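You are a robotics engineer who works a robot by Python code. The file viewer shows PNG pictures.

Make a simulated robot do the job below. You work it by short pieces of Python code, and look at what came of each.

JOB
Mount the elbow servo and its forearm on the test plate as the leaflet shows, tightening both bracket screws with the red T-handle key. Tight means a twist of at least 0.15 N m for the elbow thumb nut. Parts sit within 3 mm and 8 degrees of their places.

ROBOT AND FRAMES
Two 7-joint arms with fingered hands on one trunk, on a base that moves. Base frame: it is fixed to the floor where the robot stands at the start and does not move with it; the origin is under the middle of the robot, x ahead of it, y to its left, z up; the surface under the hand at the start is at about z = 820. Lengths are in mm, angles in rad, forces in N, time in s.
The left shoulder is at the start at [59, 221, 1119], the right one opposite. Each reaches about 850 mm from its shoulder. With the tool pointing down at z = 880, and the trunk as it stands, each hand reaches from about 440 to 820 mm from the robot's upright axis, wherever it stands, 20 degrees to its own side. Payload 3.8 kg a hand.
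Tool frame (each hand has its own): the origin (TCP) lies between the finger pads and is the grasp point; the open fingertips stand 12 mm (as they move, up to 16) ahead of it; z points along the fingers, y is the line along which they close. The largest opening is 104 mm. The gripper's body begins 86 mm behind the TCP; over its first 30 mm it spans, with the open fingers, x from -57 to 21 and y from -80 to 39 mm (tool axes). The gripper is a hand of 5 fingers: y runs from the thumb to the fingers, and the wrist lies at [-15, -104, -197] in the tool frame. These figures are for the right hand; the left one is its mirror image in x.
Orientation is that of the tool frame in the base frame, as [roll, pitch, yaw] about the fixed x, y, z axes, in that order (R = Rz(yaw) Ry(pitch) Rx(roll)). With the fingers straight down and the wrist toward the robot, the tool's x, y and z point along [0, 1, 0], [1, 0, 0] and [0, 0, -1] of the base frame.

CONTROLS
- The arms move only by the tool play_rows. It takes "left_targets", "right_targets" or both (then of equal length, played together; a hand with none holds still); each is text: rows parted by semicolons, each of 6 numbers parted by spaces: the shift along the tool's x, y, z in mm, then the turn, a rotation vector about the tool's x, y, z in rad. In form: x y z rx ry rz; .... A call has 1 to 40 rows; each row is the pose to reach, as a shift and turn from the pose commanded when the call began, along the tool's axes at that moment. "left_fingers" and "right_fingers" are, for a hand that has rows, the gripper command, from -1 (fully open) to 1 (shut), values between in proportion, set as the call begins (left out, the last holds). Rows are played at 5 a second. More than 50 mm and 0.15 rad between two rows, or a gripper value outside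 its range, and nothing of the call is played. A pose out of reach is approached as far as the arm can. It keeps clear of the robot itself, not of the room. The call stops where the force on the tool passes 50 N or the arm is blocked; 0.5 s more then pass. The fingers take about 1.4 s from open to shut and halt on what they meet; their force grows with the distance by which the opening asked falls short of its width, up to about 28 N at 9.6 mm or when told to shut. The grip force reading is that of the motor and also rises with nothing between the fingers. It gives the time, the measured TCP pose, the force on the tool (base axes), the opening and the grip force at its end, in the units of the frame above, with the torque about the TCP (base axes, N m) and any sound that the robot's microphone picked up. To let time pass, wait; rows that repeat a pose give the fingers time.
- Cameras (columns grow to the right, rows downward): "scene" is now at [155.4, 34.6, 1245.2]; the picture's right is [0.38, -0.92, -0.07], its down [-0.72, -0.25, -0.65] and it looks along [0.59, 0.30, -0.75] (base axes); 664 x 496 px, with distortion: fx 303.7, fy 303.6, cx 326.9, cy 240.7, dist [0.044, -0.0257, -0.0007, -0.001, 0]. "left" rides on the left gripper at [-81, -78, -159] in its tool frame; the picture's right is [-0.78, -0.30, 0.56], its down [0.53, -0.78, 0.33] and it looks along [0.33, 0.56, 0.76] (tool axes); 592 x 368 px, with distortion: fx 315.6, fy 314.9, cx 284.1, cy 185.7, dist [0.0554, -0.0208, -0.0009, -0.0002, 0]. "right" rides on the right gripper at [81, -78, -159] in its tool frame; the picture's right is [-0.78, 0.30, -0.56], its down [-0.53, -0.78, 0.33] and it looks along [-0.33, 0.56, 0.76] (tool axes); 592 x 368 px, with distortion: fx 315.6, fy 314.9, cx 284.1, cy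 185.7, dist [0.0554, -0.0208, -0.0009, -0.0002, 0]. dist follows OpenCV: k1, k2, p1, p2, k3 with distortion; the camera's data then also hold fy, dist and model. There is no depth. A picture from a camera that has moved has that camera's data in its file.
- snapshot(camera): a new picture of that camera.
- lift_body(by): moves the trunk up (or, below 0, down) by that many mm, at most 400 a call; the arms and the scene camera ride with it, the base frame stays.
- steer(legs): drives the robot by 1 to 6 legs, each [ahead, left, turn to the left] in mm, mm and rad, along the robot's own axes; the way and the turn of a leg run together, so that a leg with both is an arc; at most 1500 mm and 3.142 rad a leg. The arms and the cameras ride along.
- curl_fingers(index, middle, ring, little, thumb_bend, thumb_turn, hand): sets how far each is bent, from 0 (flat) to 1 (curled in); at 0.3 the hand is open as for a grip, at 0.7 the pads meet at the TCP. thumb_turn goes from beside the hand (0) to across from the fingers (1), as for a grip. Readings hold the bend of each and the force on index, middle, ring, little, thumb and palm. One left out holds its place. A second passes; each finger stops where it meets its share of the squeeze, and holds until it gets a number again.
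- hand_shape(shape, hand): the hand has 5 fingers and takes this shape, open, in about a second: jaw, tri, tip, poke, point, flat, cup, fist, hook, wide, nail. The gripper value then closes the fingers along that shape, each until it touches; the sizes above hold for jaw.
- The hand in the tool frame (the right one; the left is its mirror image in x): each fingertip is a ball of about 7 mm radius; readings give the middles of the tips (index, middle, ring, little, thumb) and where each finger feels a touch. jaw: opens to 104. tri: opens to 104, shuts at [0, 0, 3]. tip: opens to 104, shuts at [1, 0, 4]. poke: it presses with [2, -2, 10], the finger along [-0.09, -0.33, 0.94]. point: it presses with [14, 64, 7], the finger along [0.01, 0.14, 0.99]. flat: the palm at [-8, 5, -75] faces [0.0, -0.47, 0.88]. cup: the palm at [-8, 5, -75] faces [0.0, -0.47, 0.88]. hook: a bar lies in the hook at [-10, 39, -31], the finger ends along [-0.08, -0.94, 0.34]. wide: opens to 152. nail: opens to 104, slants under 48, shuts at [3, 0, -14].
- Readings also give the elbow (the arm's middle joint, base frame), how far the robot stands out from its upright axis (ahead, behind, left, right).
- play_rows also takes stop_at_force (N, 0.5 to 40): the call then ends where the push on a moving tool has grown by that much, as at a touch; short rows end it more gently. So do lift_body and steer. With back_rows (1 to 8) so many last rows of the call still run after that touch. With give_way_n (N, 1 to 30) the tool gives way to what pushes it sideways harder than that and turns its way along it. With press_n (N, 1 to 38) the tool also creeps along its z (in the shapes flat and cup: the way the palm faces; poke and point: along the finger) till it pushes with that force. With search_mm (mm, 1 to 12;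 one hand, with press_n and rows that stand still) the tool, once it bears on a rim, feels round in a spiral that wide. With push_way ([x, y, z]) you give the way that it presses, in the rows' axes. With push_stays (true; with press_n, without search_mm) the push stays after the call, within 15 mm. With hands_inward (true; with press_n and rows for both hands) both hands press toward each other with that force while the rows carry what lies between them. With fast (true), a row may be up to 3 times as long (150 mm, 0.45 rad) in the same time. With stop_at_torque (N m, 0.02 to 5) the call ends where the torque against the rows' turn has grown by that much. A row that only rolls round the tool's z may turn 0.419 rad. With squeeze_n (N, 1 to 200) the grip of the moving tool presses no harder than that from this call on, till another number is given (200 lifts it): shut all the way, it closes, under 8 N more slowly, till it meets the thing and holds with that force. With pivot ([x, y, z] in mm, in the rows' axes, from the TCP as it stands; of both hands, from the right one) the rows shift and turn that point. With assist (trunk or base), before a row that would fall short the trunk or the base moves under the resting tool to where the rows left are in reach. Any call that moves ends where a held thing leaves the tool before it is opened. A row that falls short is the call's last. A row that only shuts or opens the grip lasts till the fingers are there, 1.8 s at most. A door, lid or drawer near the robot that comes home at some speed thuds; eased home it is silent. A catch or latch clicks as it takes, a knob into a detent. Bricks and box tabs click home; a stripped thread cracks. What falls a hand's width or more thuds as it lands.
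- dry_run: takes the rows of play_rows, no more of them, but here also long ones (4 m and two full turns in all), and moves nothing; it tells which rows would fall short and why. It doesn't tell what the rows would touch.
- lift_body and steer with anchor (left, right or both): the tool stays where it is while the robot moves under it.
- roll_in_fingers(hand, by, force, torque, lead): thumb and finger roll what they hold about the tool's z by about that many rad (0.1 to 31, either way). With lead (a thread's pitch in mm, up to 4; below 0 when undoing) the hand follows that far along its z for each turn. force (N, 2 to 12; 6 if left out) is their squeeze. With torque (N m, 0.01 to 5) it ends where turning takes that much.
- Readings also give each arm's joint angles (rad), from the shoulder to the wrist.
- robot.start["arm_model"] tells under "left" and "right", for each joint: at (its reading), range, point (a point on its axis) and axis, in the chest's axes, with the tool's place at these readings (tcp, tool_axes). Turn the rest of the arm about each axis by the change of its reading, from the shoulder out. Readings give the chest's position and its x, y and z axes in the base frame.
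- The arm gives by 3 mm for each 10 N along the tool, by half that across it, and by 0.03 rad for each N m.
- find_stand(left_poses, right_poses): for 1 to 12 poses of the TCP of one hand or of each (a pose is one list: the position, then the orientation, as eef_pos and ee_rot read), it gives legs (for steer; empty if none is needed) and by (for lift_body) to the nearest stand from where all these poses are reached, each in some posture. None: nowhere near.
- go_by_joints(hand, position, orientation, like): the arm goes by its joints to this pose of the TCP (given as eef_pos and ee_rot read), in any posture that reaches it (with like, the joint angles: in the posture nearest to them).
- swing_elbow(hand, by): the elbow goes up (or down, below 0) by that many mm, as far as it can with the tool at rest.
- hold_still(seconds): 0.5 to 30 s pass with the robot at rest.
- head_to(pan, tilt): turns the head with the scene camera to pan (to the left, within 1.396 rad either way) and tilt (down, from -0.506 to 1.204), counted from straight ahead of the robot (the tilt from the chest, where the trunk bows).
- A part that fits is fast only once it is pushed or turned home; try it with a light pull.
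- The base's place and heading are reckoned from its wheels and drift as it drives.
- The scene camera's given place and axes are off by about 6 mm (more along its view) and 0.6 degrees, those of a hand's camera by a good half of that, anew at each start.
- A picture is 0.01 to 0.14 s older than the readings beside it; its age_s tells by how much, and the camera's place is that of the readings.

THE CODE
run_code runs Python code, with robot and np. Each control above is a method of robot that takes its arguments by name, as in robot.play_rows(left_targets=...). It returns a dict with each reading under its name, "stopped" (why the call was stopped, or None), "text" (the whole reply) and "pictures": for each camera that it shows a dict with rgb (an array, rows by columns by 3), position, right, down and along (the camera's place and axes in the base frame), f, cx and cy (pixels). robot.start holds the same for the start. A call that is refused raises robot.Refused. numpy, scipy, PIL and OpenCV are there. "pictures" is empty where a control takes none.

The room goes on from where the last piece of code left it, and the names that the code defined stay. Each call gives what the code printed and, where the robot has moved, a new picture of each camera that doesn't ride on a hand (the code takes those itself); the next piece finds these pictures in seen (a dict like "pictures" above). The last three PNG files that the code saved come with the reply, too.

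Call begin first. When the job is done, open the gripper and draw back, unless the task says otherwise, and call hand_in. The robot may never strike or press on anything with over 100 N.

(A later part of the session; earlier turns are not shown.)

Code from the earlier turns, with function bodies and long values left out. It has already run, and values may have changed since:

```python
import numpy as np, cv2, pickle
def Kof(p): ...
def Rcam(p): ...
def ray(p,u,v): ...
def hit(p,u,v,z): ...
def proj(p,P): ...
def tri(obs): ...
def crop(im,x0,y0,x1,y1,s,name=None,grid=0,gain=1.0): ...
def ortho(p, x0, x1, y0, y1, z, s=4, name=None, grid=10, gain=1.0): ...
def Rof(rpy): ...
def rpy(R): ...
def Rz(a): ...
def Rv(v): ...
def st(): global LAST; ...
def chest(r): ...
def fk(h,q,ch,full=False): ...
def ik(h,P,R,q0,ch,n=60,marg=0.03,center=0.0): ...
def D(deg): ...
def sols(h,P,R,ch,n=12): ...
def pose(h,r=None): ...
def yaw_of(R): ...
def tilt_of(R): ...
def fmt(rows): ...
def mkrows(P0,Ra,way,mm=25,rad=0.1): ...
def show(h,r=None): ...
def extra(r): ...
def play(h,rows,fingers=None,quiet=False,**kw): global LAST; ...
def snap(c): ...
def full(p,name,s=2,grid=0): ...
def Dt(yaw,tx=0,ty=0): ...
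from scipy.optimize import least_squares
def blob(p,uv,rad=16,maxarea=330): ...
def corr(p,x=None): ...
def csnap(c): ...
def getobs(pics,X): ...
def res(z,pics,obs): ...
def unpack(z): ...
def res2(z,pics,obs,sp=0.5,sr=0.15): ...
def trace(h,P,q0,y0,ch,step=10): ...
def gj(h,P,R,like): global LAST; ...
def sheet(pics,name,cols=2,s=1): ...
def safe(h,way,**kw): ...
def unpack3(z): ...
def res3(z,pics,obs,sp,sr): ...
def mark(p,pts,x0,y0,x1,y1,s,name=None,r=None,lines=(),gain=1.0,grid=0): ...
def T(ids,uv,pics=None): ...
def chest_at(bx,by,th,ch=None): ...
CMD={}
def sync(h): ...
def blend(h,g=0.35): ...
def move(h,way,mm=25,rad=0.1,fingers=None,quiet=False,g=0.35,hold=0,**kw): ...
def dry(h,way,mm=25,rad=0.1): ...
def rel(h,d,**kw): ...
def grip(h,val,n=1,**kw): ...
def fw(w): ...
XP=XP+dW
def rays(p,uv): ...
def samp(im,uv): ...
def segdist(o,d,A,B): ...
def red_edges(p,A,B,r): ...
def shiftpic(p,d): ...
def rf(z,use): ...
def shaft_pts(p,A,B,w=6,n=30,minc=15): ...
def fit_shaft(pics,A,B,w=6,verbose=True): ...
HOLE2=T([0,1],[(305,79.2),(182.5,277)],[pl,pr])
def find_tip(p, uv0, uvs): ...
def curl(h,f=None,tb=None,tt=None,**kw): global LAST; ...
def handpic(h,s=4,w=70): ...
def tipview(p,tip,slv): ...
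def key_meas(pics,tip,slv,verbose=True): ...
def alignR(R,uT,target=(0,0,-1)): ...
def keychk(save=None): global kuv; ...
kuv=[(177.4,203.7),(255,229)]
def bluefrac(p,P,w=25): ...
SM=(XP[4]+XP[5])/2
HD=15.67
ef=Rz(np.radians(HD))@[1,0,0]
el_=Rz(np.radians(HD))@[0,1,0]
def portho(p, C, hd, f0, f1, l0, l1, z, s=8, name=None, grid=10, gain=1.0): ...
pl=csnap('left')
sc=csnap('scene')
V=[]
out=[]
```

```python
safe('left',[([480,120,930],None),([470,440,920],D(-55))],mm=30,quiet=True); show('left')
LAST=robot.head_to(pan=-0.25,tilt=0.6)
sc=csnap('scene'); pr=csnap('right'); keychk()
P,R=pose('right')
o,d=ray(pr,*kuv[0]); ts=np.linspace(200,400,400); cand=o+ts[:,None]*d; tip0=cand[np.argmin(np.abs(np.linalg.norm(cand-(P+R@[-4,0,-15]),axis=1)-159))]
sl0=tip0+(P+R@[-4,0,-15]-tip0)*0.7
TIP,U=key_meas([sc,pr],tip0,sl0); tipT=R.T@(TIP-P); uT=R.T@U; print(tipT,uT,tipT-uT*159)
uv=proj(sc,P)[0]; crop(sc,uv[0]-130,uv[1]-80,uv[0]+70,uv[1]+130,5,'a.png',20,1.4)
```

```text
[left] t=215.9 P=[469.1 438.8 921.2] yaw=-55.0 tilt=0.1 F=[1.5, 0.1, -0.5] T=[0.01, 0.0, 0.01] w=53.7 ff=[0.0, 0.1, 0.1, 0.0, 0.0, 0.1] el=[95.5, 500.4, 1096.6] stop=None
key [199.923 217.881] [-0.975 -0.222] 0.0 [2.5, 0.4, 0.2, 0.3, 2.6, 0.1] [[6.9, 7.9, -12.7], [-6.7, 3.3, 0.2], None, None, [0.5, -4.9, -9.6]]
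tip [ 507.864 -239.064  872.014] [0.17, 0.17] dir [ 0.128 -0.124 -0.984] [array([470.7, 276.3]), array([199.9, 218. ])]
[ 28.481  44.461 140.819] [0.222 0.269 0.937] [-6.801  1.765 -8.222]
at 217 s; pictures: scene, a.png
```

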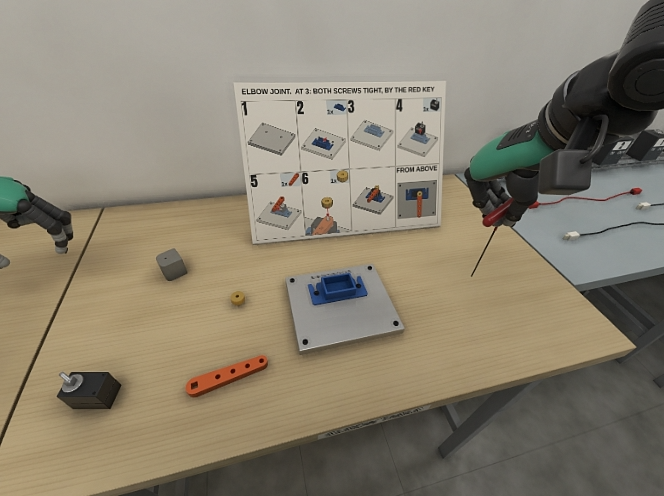

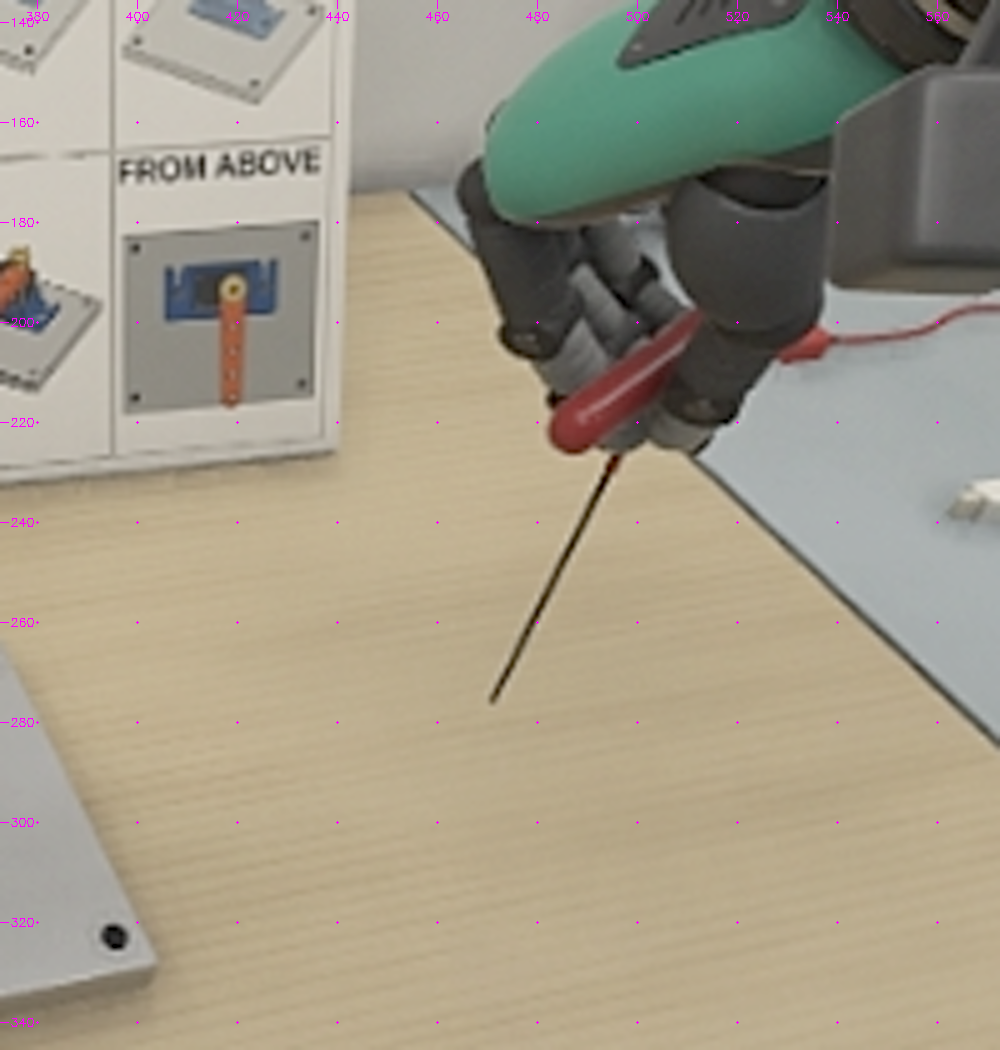

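```python
Rk=alignR(D(27),uT)
Pk=HOLE2+[0,0,18]-Rk@tipT
safe('right',[(CMD['right'][0]+[0,0,35],None),(Pk+[0,-60,25],Rk),(Pk,Rk)],mm=18,rad=0.05)
LAST=robot.head_to(pan=0.25,tilt=0.65); st(); P,R=pose('right'); keychk()
sc=csnap('scene');pr=csnap('right');pl=csnap('left')
TIP,U=key_meas([sc,pr,pl],P+R@tipT,P+R@(tipT-uT*105)); tipT=R.T@(TIP-P); uT=R.T@U; print(tipT,uT,tipT-uT*159)
def around(p,X,w=20,s=12,pts=(),gain=1.3,grid=5):
    uv=proj(p,X)[0]; return mark(p,pts,uv[0]-w,uv[1]-w,uv[0]+w,uv[1]+w,s,gain=gain,grid=grid)
sheet([around(p,HOLE2+[0,0,8],22,11,[HOLE2]) for p in (sc,pr,pl)],'a.png',3)
```

```text
[right] t=224.7 P=[ 521.8  290.4 1032.5] yaw=25.6 tilt=19.8 F=[0.2, -0.9, 0.9] T=[-0.01, 0.05, -0.01] w=0.0 ff=[4.0, 1.2, 0.2, 0.5, 4.9, 0.0] el=[316.3, 5.8, 1189.5] stop=None
   > right_touch: [[7.8, 6.9, -12.6], [-7.7, 2.8, -1.8], -, [-41.4, -0.2, -8.3], [-0.2, -4.0, -8.8]]
   > right joints allow a turn about the tool's z of: [0.0, -0.524]
key [196.532 216.71 ] [-0.975 -0.222] 0.0 [4.5, 1.3, 0.1, 0.7, 4.9, 0.1] [[8.1, 6.6, -13.2], [-7.2, 2.4, -0.6], None, [-40.7, 0.9, -7.8], [-0.4, -4.2, -9.0]]
tip [523.895 291.846 884.543] [0.27, 0.76, 0.57] dir [-0.011  0.022 -1.   ] [array([326.1, 211.7]), array([196.5, 216.7]), array([293.4,  87.5])]
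[ 32.92   41.322 138.659] [0.244 0.26  0.934] [-5.886 -0.075 -9.872]
at 227 s; pictures: scene, a.png
```

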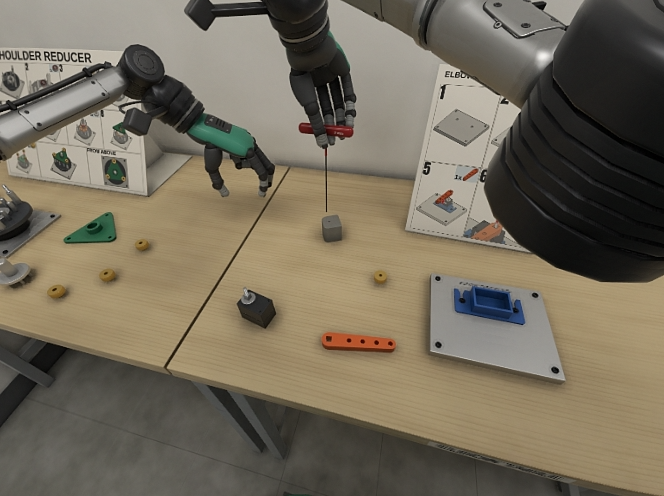

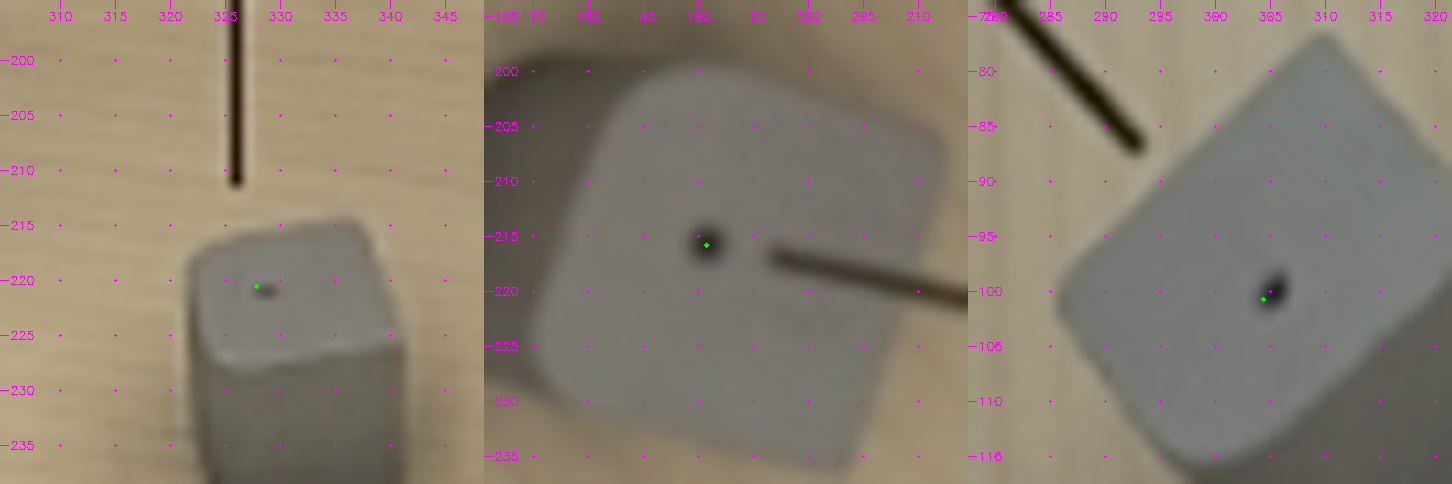

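```python
def spot(p,uv,rad=3.0,it=3):
    g=p['rgb'].astype(float).mean(2);uv=np.array(uv,float)
    for k in range(it):
        a=np.arange(-rad,rad+.01,0.25);X,Y=np.meshgrid(a,a);q=np.stack([X+uv[0],Y+uv[1]],-1);v=samp(g,q);m=X**2+Y**2<=rad**2
        bg=np.percentile(v[m],85);w=np.clip(bg-v-0.3*(bg-v[m].min()),0,None)*m
        uv=uv+np.array([(w*X).sum(),(w*Y).sum()])/w.sum()
    return uv
def pin(p,uv,H):
    o,d=ray(p,*uv);v=np.array(H)-o; return shiftpic(p,v-d*(v@d))
def key_vs(H,cams=('scene','right','left'),name='a.png',w=16):
    global tipT,uT,TIP,U,PICS
    P,R=pose('right');PICS=[csnap(c) for c in cams]
    hu=[spot(p,proj(p,H)[0]) for p in PICS];pp=[pin(p,u,H) for p,u in zip(PICS,hu)]
    print('hole shifts',[(u-proj(p,H)[0]).round(1) for p,u in zip(PICS,hu)])
    TIP,U=key_meas(pp,P+R@tipT,P+R@(tipT-uT*105)); tipT=R.T@(TIP-P); uT=R.T@U; print('tip-hole',TIP-H,'tipT',tipT)
    sheet([around(p,H,w,int(240/w),[H,TIP]) for p in pp],name,3); return TIP-H
d=key_vs(HOLE2)
Rk=alignR(CMD['right'][1],uT); Pk=CMD['right'][0]+CMD['right'][1]@tipT-Rk@tipT-d+[0,0,10]
move('right',[(Pk,Rk)],mm=4,g=0); st()
d=key_vs(HOLE2)
```

```text
hole shifts [array([0.8, 0.5]), array([ 0.1, -0.1]), array([ 1. , -0.7])]
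tip [523.368 292.95  885.861] [0.44, 0.06, 0.46] dir [-0.011  0.022 -1.   ] [array([326.1, 211.8]), array([196.4, 216.7]), array([293.3,  87.3])]
tip-hole [-3.141  2.98  24.974] tipT [ 33.821  40.969 137.143]
[right] t=227.6 P=[ 520.5  290.4 1032.2] yaw=25.0 tilt=20.0 F=[0.0, -1.4, -0.3] T=[0.0, -0.03, 0.0] w=0.0 ff=[4.5, 1.3, 0.1, 0.6, 5.0, 0.0] el=[319.5, 6.9, 1194.0] stop=None
   > right_touch: [[7.7, 7.1, -13.7], [-7.2, 2.7, -1.0], -, [-40.6, 0.2, -8.3], [0.2, -3.7, -9.9]]
   > right hand out of reach, approached as far as the arm can: row 1 (row 1: joint 2 at its end (1 is at the shoulder); short by 5.0 mm and 0.017 rad)
   > right joints allow a turn about the tool's z of: [0.0, -0.698]
hole shifts [array([0.8, 0.5]), array([0.5, 0.5]), array([ 0.9, -0.6])]
tip [522.677 291.534 886.14 ] [0.11, 0.15, 0.22] dir [-0.008  0.019 -1.   ] [array([326.6, 212. ]), array([196.4, 216.7]), array([294.3,  85.8])]
tip-hole [-3.833  1.565 25.252] tipT [ 32.166  41.101 136.985]
at 228 s; pictures: scene, a.png
```

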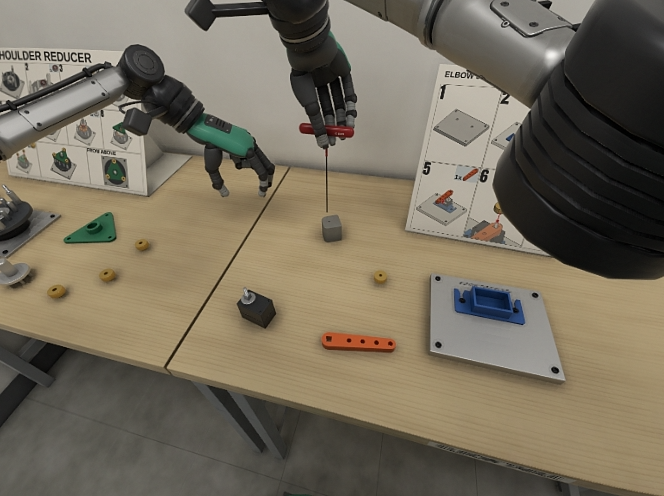

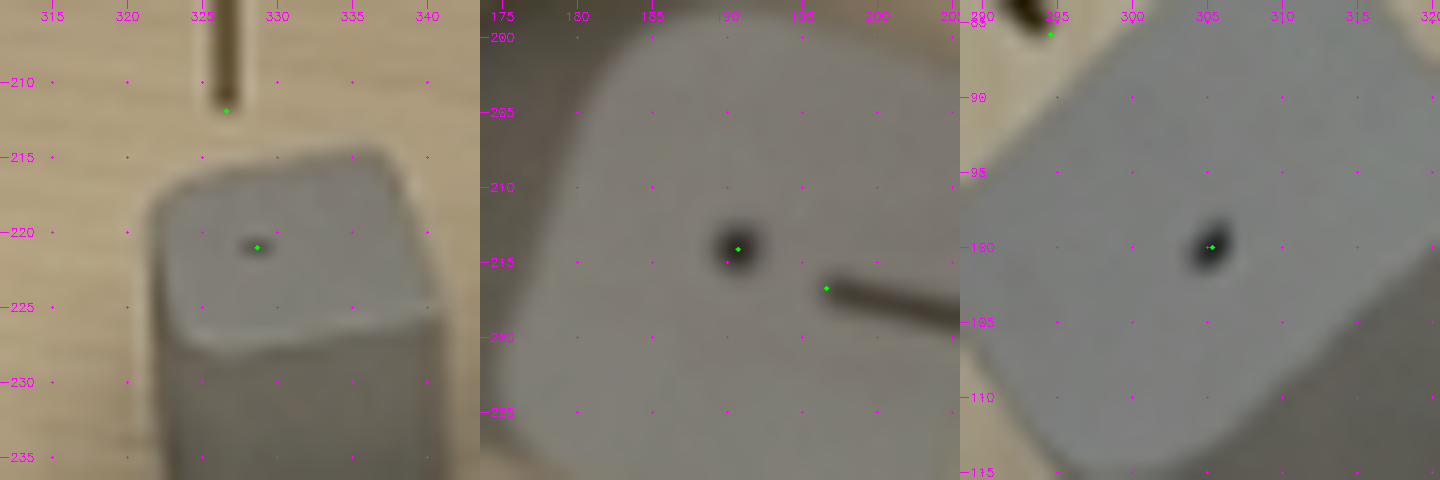

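```python
Rk=Rz(np.radians(22))@alignR(CMD['right'][1],uT); Pk=HOLE2+[0,0,18]-Rk@tipT
print(dry('right',[(Pk+[0,0,8],Rk),(Pk-[0,0,52],Rk)],10,0.05)['text'].split('\n')[0])
safe('right',[(Pk+[0,0,8],Rk),(Pk,Rk)],mm=5,rad=0.05); st(); print(LAST['right_joint angles'])
d=key_vs(HOLE2)
```

```text
every row is in reach
[right] t=230.5 P=[ 521.2  287.1 1024.8] yaw=46.8 tilt=20.7 F=[-0.2, 0.6, -0.5] T=[0.0, -0.01, -0.02] w=0.0 ff=[5.3, 1.8, 0.0, 0.7, 5.0, 0.0] el=[344.3, -27.4, 1191.1] stop=None
   > right_touch: [[6.6, 6.7, -13.3], [-5.6, 4.6, -0.4], -, [-40.9, -0.8, -9.5], [0.2, -5.0, -9.3]]
   > right joints allow a turn about the tool's z of: [0.524, -0.524]
[1.88, -0.26, -1.468, 0.74, 1.278, -1.466, 0.347]
hole shifts [array([0.7, 0.9]), array([-0.7,  1. ]), array([ 0.9, -0.6])]
tip [527.56  291.29  879.266] [0.79, 0.43, 0.44] dir [ 0.015  0.008 -1.   ] [array([328.4, 215.9]), array([199.1, 215.5]), array([294.5,  91.2])]
tip-hole [ 1.051  1.321 18.379] tipT [ 32.402  45.379 134.962]
at 231 s; pictures: scene, a.png
```

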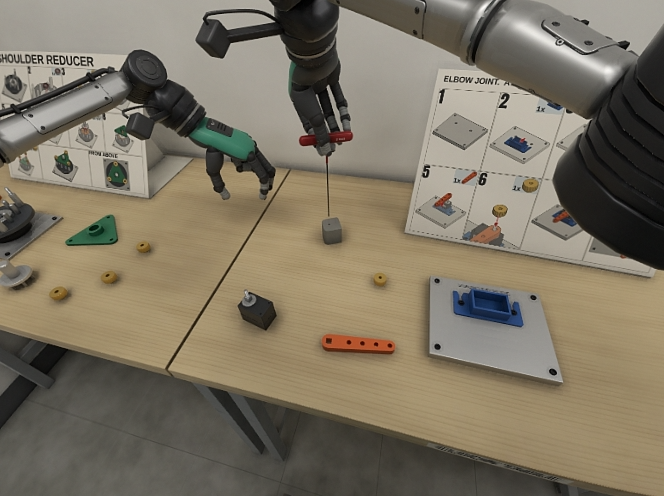

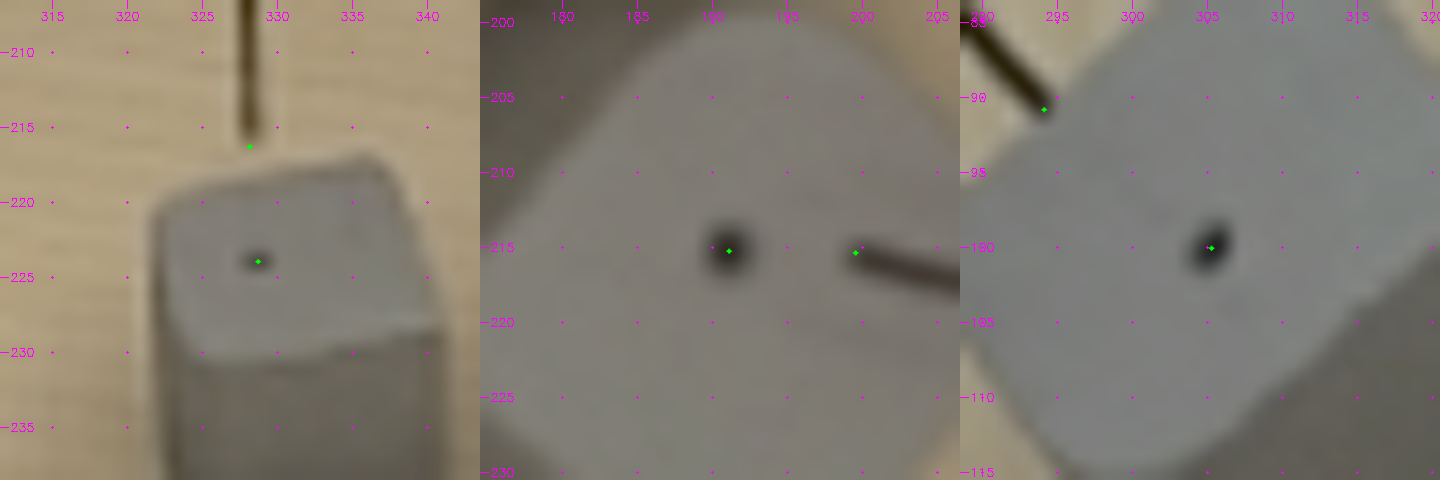

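```python
def tipview(p,tip,slv):
    a=proj(p,tip)[0];b=proj(p,slv)[0]; e,c,t=find_tip(p,a,b)
    if e is not None:
        v=np.array(tip)-p['position'];u=np.array(tip)-slv
        e=e-t*0.7*1.05*abs(v@u)/np.linalg.norm(v)/np.linalg.norm(u)*p['f']/(v@p['along'])
    return e,c,t
d=key_vs(HOLE2)
rel('right',-d+[0,0,9],mm=4,g=0); st()
d=key_vs(HOLE2,w=12)
```

```text
hole shifts [array([0.7, 0.9]), array([-0.7,  1. ]), array([ 0.9, -0.6])]
tip [527.641 291.251 879.847] [0.82, 0.34, 0.57] dir [ 0.015  0.007 -1.   ] [array([328.4, 215.7]), array([199.5, 215.6]), array([294.2,  90.9])]
tip-hole [ 1.132  1.282 18.96 ] tipT [ 32.179  45.252 134.433]
[right] t=231.8 P=[ 520.8  287.5 1015.4] yaw=46.8 tilt=20.8 F=[0.1, 0.0, 0.0] T=[-0.04, 0.02, 0.01] w=0.0 ff=[5.0, 1.8, 0.0, 0.7, 5.3, 0.0] el=[347.9, -30.0, 1184.4] stop=None
   > right_touch: [[6.9, 7.0, -13.3], [-7.3, 2.6, 0.4], -, [-41.3, -0.7, -8.8], [-0.1, -4.9, -9.0]]
   > right joints allow a turn about the tool's z of: [0.524, -0.524]
hole shifts [array([ 0.1, -3.7]), array([1. , 1.2]), array([ 0.9, -0.7])]
tip [524.552 288.182 862.925] [3.22, 2.42, 4.15] dir [-0.002  0.008 -1.   ] [array([328.2, 221. ]), array([194.5, 215.2]), array([302.8,  94.4])]
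tip-hole [-1.957 -1.788  2.037] tipT [ 33.728  43.044 142.274]
at 232 s; pictures: scene, a.png
```

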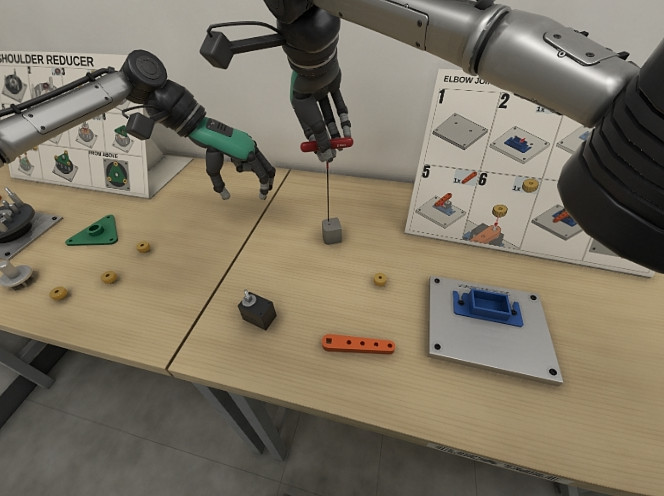

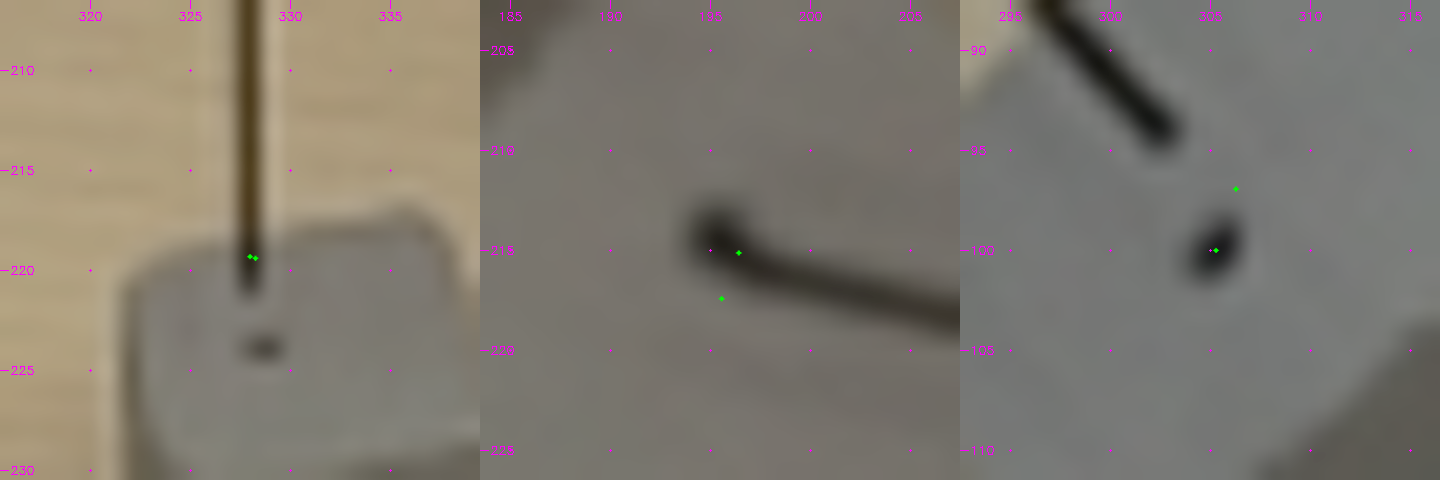

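```python
hs=(328.7,223.9); hl=(305.2,100.0)
def off2(ts,tl,ps,pl_,H,hs,hl):
    X,e=tri([(pin(ps,hs,H),*ts),(pin(pl_,hl,H),*tl)]); print('offset',X-H,e); return X-H
d=off2((328.2,221.0),(302.8,94.4),PICS[0],PICS[2],HOLE2,hs,hl)
P,R=pose('right'); tipT=R.T@(HOLE2+d-P); print(tipT)
rel('right',-d+[0,0,4.0],mm=3,g=0)
PICS=[csnap(c) for c in ('scene','right','left')]
sheet([around(p,HOLE2,12,20) for p in PICS],'a.png',3)
```

```text
offset [-2.258 -0.239  9.027] [0.33, 0.33]
[ 33.263  42.098 135.187]
[right] t=233.2 P=[ 523.9  287.4 1009.5] yaw=46.8 tilt=20.7 F=[-0.1, -0.3, 0.5] T=[0.0, 0.02, -0.01] w=0.0 ff=[4.8, 1.9, 0.4, 0.5, 5.6, 0.1] el=[347.8, -30.2, 1177.6] stop=None
   > right_touch: [[6.9, 7.2, -13.0], [-6.6, 2.5, -1.0], -, [-42.1, -0.2, -8.9], [-0.4, -5.5, -9.5]]
   > right joints allow a turn about the tool's z of: [0.524, -0.524]
at 233 s; pictures: scene, a.png
```

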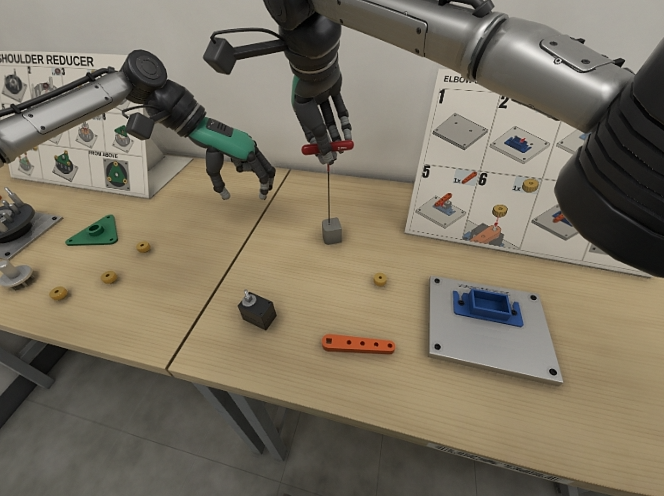

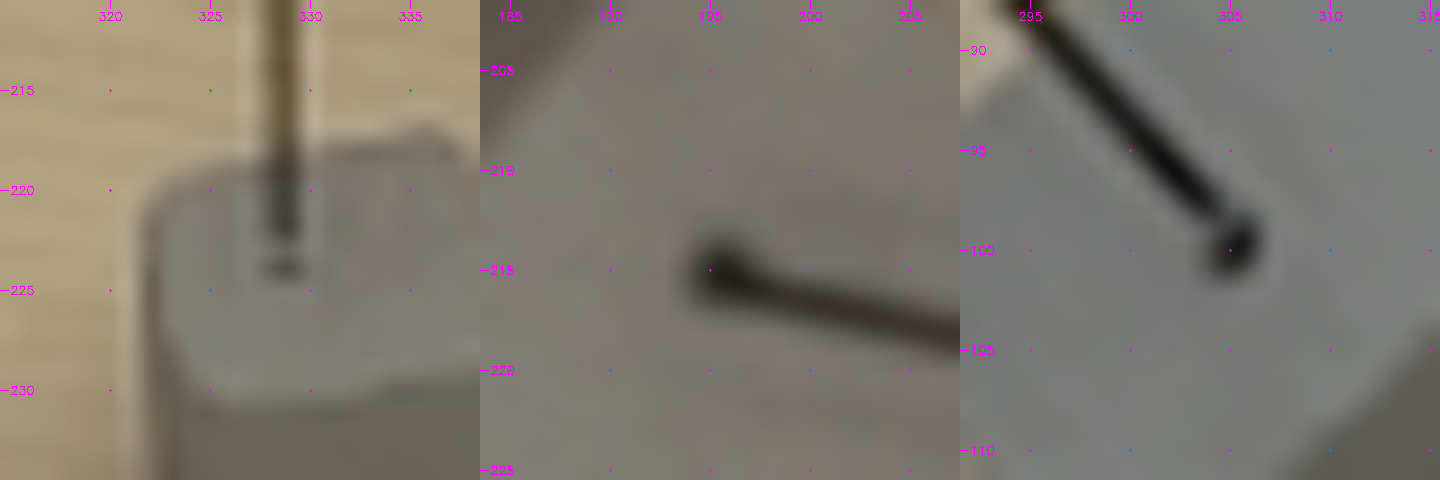

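```python
rel('right',[0.2,0.2,-10],mm=2.5,g=0,stop_at_force=2.5)
PICS=[csnap(c) for c in ('scene','right','left')]
sheet([around(p,HOLE2,12,20) for p in PICS]+[crop(PICS[1],180,170,340,290,3)],'a.png',3)
```

```text
[right] t=234.7 P=[ 523.7  287.2 1000.2] yaw=46.8 tilt=20.7 F=[0.6, 0.4, 0.5] T=[-0.02, 0.0, 0.01] w=0.0 ff=[5.0, 1.9, 0.3, 0.6, 5.7, 0.0] el=[348.4, -32.1, 1175.0] stop=None
   > right_touch: [[7.3, 6.9, -13.2], [-7.1, 1.7, -1.1], [-27.0, 3.5, -2.0], [-42.5, 0.0, -9.4], [-0.6, -5.0, -8.4]]
   > right joints allow a turn about the tool's z of: [0.524, -0.524]
at 235 s; pictures: scene, a.png
```

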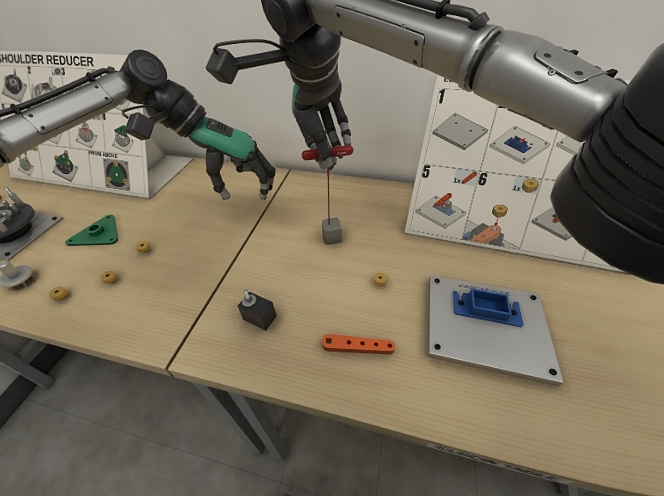

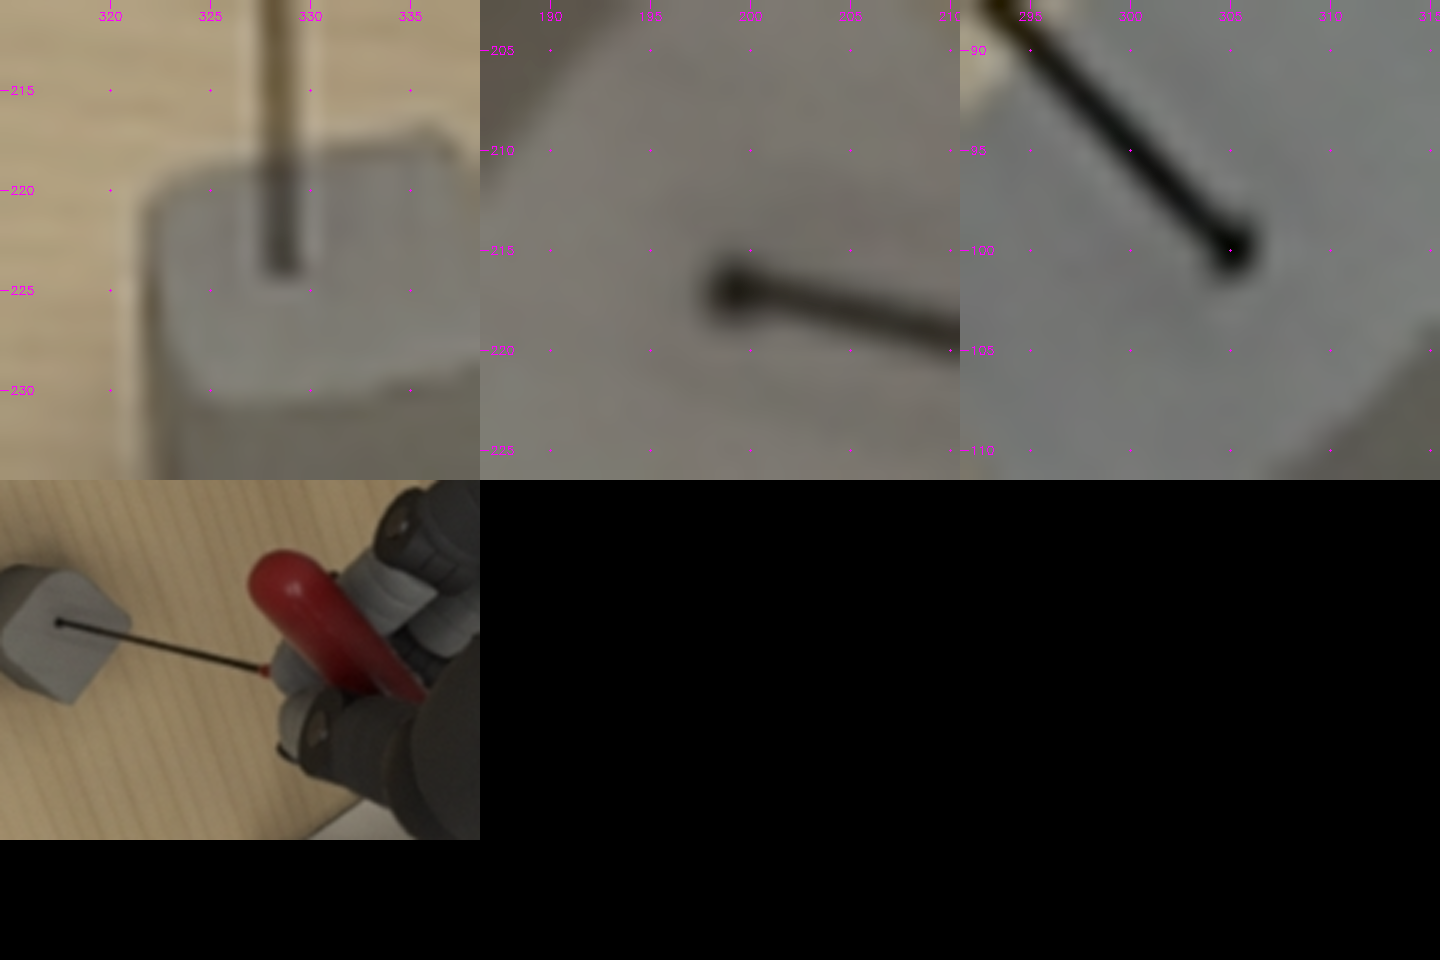

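```python
rel('right',[0,0,-23],mm=3,g=0,stop_at_force=2.5)
p0=csnap('left')
grip('right',fw(15),n=2,quiet=True,squeeze_n=200); grip('right',fw(55),n=2); p1=csnap('left'); pr=csnap('right')
sheet([crop(p0,220,0,340,150,4),crop(p1,220,0,340,150,4),crop(pr,170,150,370,330,3.3)],'a.png',3)
```

```text
[right] t=236.8 P=[523.1 288.8 976.7] yaw=46.8 tilt=20.7 F=[-0.1, -0.5, -0.7] T=[-0.03, 0.0, -0.01] w=0.0 ff=[4.8, 1.5, 0.2, 0.4, 4.9, 0.0] el=[350.9, -32.7, 1162.9] stop=None
   > right_touch: [[7.1, 5.9, -13.6], [-7.0, 2.7, -0.5], -, [-42.0, 1.3, -8.0], [0.6, -5.0, -9.6]]
   > right joints allow a turn about the tool's z of: [0.524, -0.524]
[right] t=239.6 P=[523.1 288.7 977. ] yaw=46.8 tilt=20.7 F=[0.0, -0.2, -1.0] T=[0.03, 0.0, 0.01] w=54.2 ff=[0.0, 0.0, 0.0, 0.0, 0.1, 0.1] el=[349.6, -33.7, 1164.8] stop=None
   > left_mean force: [-0.3, 0.04, 0.04]
   > right_mean force: [-0.03, 0.0, 0.11]
   > right joints allow a turn about the tool's z of: [0.524, -0.524]
at 240 s; pictures: scene, a.png
```

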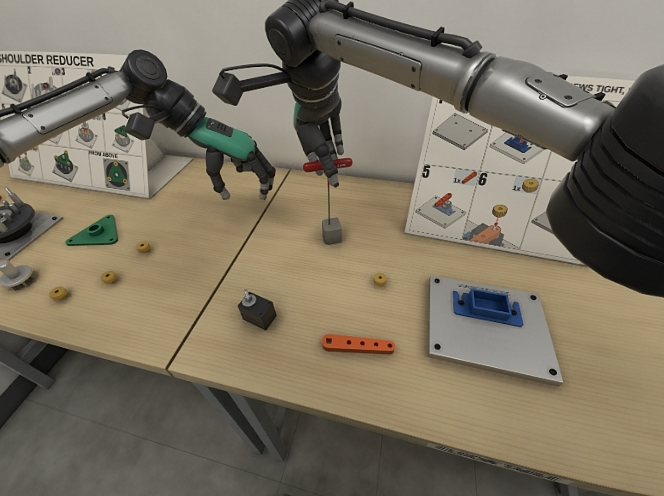

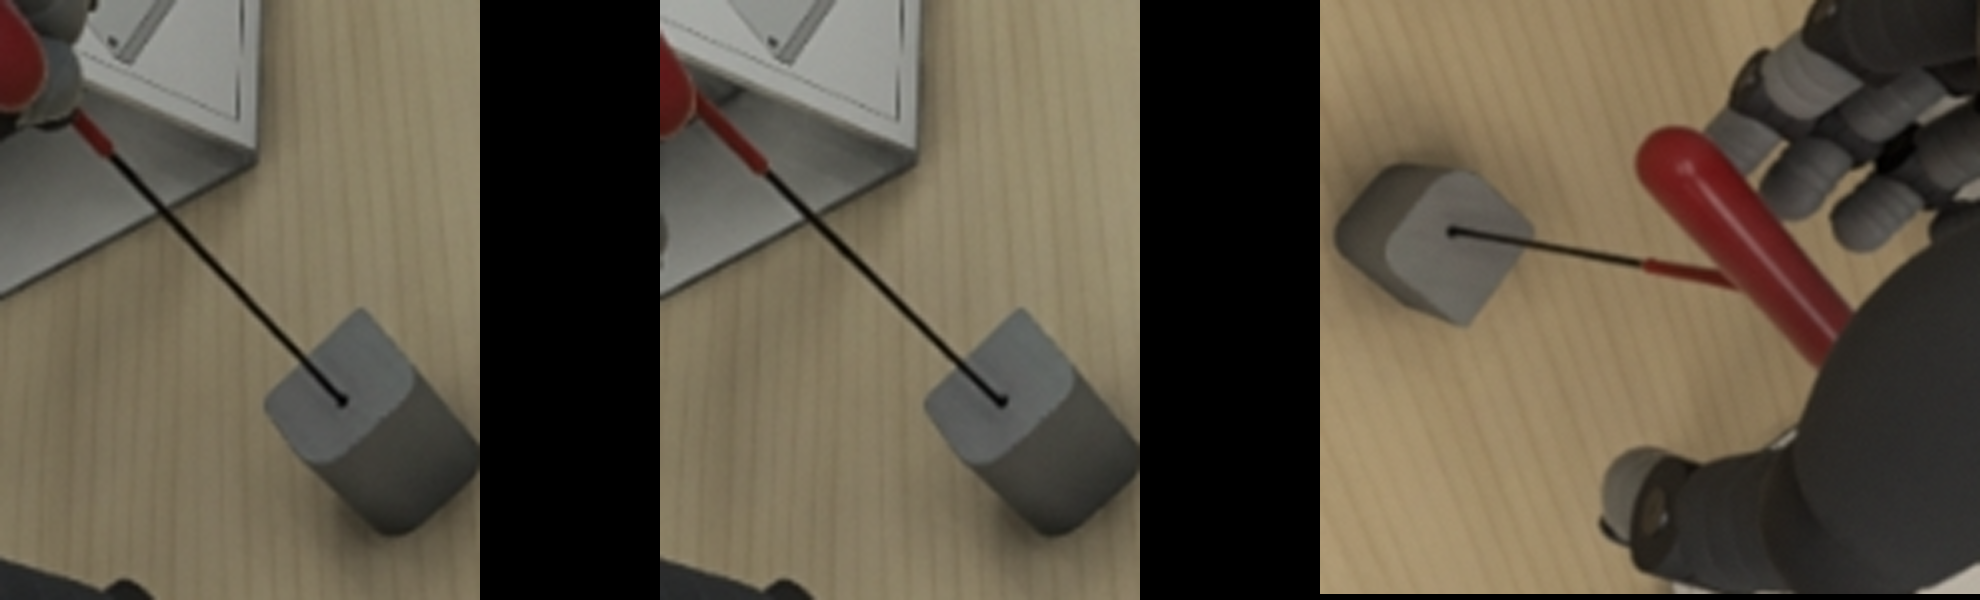

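```python
P,R=CMD['right']; move('right',[(P-R[:,2]*25+[0,0,10],None),([526,290,1060],D(30))],mm=12,rad=0.06,quiet=True)
LAST=robot.hand_shape(shape='tri',hand='right'); grip('right',fw(44),n=2,quiet=True)
rel('left',[-20,20,70],quiet=True)
move('right',[([526,290,1025],D(33))],mm=12,quiet=True); st(); show('right'); print(LAST['right_fingertips'])
PICS=[csnap(c) for c in ('scene','right','left')]
def fit_handle(pics,C,hd,H,verbose=True):
    # handle centre C, heading hd (deg); shaft passes through H
    def ends(z):
        kz=(H-z[:3]);kz=kz/np.linalg.norm(kz);x=np.array([np.cos(z[3]),np.sin(z[3]),0]);x=x-kz*(x@kz);x/=np.linalg.norm(x);return z[:3]-x*35.5,z[:3]+x*35.5,kz,x
    z=np.r_[C,np.radians(hd)]
    for it in range(3):
        A_,B_,_,_=ends(z);ed=[red_edges(p,A_,B_,6.4) for p in pics];rs=[rays(p,e) for p,e in zip(pics,ed) if len(e)]
        s=least_squares(lambda z:np.concatenate([segdist(o,d,*ends(z)[:2])-6.4 for o,d in rs]),z,loss='soft_l1',f_scale=0.3);z=s.x
    A_,B_,kz,x=ends(z)
    if verbose: print('handle',z[:3],np.degrees(z[3]).round(1),[len(e) for e in ed],np.abs(s.fun).mean().round(2))
    return z[:3],np.array([x,np.cross(kz,x),kz]).T,A_,B_
KC,RK,E1,E2=fit_handle(PICS[1:],[529,290,989],125,HOLE2); print(yaw_of(RK),tilt_of(RK))
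fit_handle(PICS,KC,yaw_of(RK)+90,HOLE2)
sheet([mark(p,[E1,E2,HOLE2],*(proj(p,KC+[0,0,-30])[0]-[80,60]),*(proj(p,KC+[0,0,-30])[0]+[80,60]),4,lines=[[E1,E2],[KC,HOLE2]]) for p in PICS],'a.png',2)
```

```text
[right] t=248.2 P=[ 527.3  289.6 1023.9] yaw=33.3 tilt=0.1 F=[0.0, 0.7, -0.7] T=[-0.01, 0.0, -0.01] w=43.3 ff=[0.0, 0.1, 0.1, 0.1, 0.0, 0.1] el=[385.0, -101.9, 1181.7] stop=None
[[8.9, 29.0, 3.8], [-8.8, 29.0, 4.0], [-25.5, -6.8, -55.1], [-35.9, -8.0, -62.7], [0.6, -29.7, 3.5]]
handle [532.046 290.493 987.08 ] 132.1 [221, 75] 0.43
42.1474041616914 2.523595527382727
handle [531.972 290.467 987.287] 132.2 [90, 221, 75] 0.62
at 248 s; pictures: scene, a.png
```

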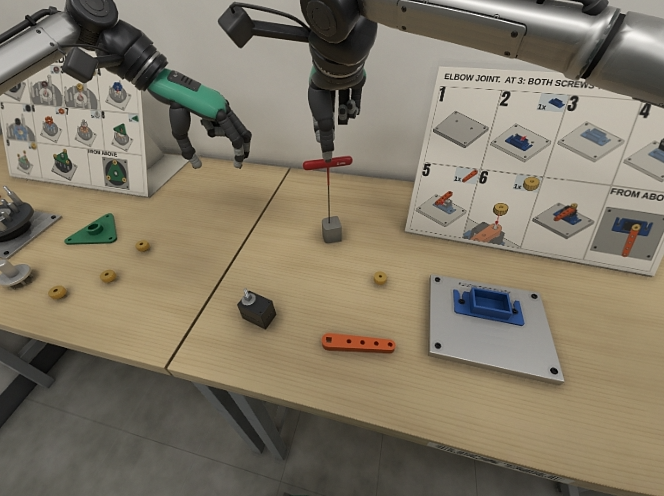

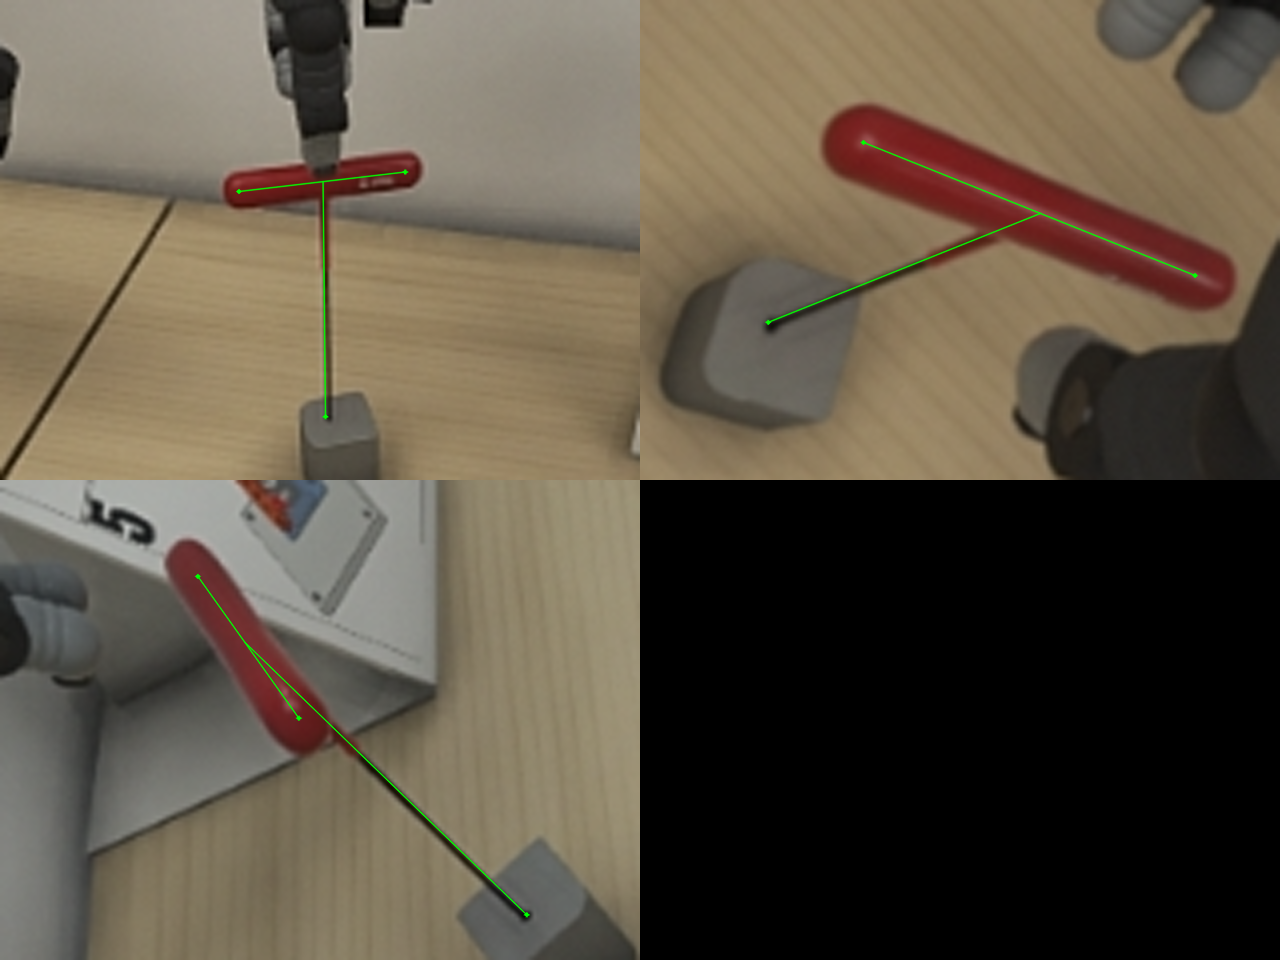

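```python
KC=np.array([532.0,290.5,988.0]); kz=RK[:,2]
move('right',[(KC-kz*25,RK)],mm=10,rad=0.06,fingers=fw(34),quiet=True)
move('right',[(KC-kz*3.5,RK)],mm=7,quiet=True); st(); show('right')
PICS=[csnap(c) for c in ('right','left')]
C_,R_,_,_=fit_handle(PICS,KC,132,HOLE2); P,R=pose('right'); print(R.T@(C_-P),R.T@R_[:,0],R.T@R_[:,2])
grip('right',fw(18),n=1,quiet=True); grip('right',fw(7),n=2)
def touches(h,n=8):
    global LAST
    A=[];Fp=[]
    for i in range(n):
        LAST=robot.hold_still(seconds=0.5); t=LAST.get(h+'_touch') or [None]*5
        A.append([[np.nan]*3 if x is None else x for x in t]); Fp.append(LAST[h+'_fingertips'])
    import warnings
    with warnings.catch_warnings():
        warnings.simplefilter('ignore'); a=np.nanmean(np.array(A,float),0)
    print('touch',a.round(1).tolist()); print('tips',np.mean(Fp,0).round(1).tolist(),LAST[h+'_finger forces'],LAST[h+'_grip_width']); return a
touches('right',6)
PICS=[csnap(c) for c in ('scene','right','left')]
sheet([mark(p,[E1,E2,HOLE2],*(proj(p,KC+[0,0,-30])[0]-[80,60]),*(proj(p,KC+[0,0,-30])[0]+[80,60]),4) for p in PICS],'a.png',2)
```

```text
[right] t=250.8 P=[531.8 289.8 990.8] yaw=42.3 tilt=2.6 F=[0.1, -0.2, -0.4] T=[0.03, 0.0, -0.01] w=31.9 ff=[0.0, 0.0, 0.0, 0.1, 0.0, 0.0] el=[388.5, -106.7, 1159.3] stop=None
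handle [531.449 291.576 987.842] 132.0 [195, 78] 0.34
[1.464 1.037 2.968] [1.    0.006 0.012] [-0.012 -0.003  1.   ]
[right] t=252.8 P=[531.8 290.  990.9] yaw=42.3 tilt=2.6 F=[0.2, 0.1, 1.0] T=[0.0, 0.01, -0.02] w=11.5 ff=[6.9, 6.9, 0.0, 0.0, 13.7, 0.0] el=[388.5, -106.7, 1159.3] stop=None
   > left_mean force: [0.02, -0.16, -0.11]
   > right_mean force: [0.07, 0.11, -0.11]
   > right_touch: [[9.4, 7.1, 2.1], [-9.5, 5.9, 2.4], -, -, [0.5, -6.1, 1.1]]
   > right joints allow a turn about the tool's z of: [1.047, -1.047]
touch [[8.7, 7.0, 2.7], [-8.4, 5.2, 2.1], [nan, nan, nan], [nan, nan, nan], [0.1, -5.7, 1.5]]
tips [[8.5, 12.0, 3.2], [-9.6, 10.0, 2.8], [-25.0, -4.5, -65.7], [-36.8, -5.1, -70.5], [1.0, -11.1, 1.7]] [3.0, 4.2, 0.0, 0.0, 7.3, 0.1] 10.9
at 256 s; pictures: scene, a.png
```

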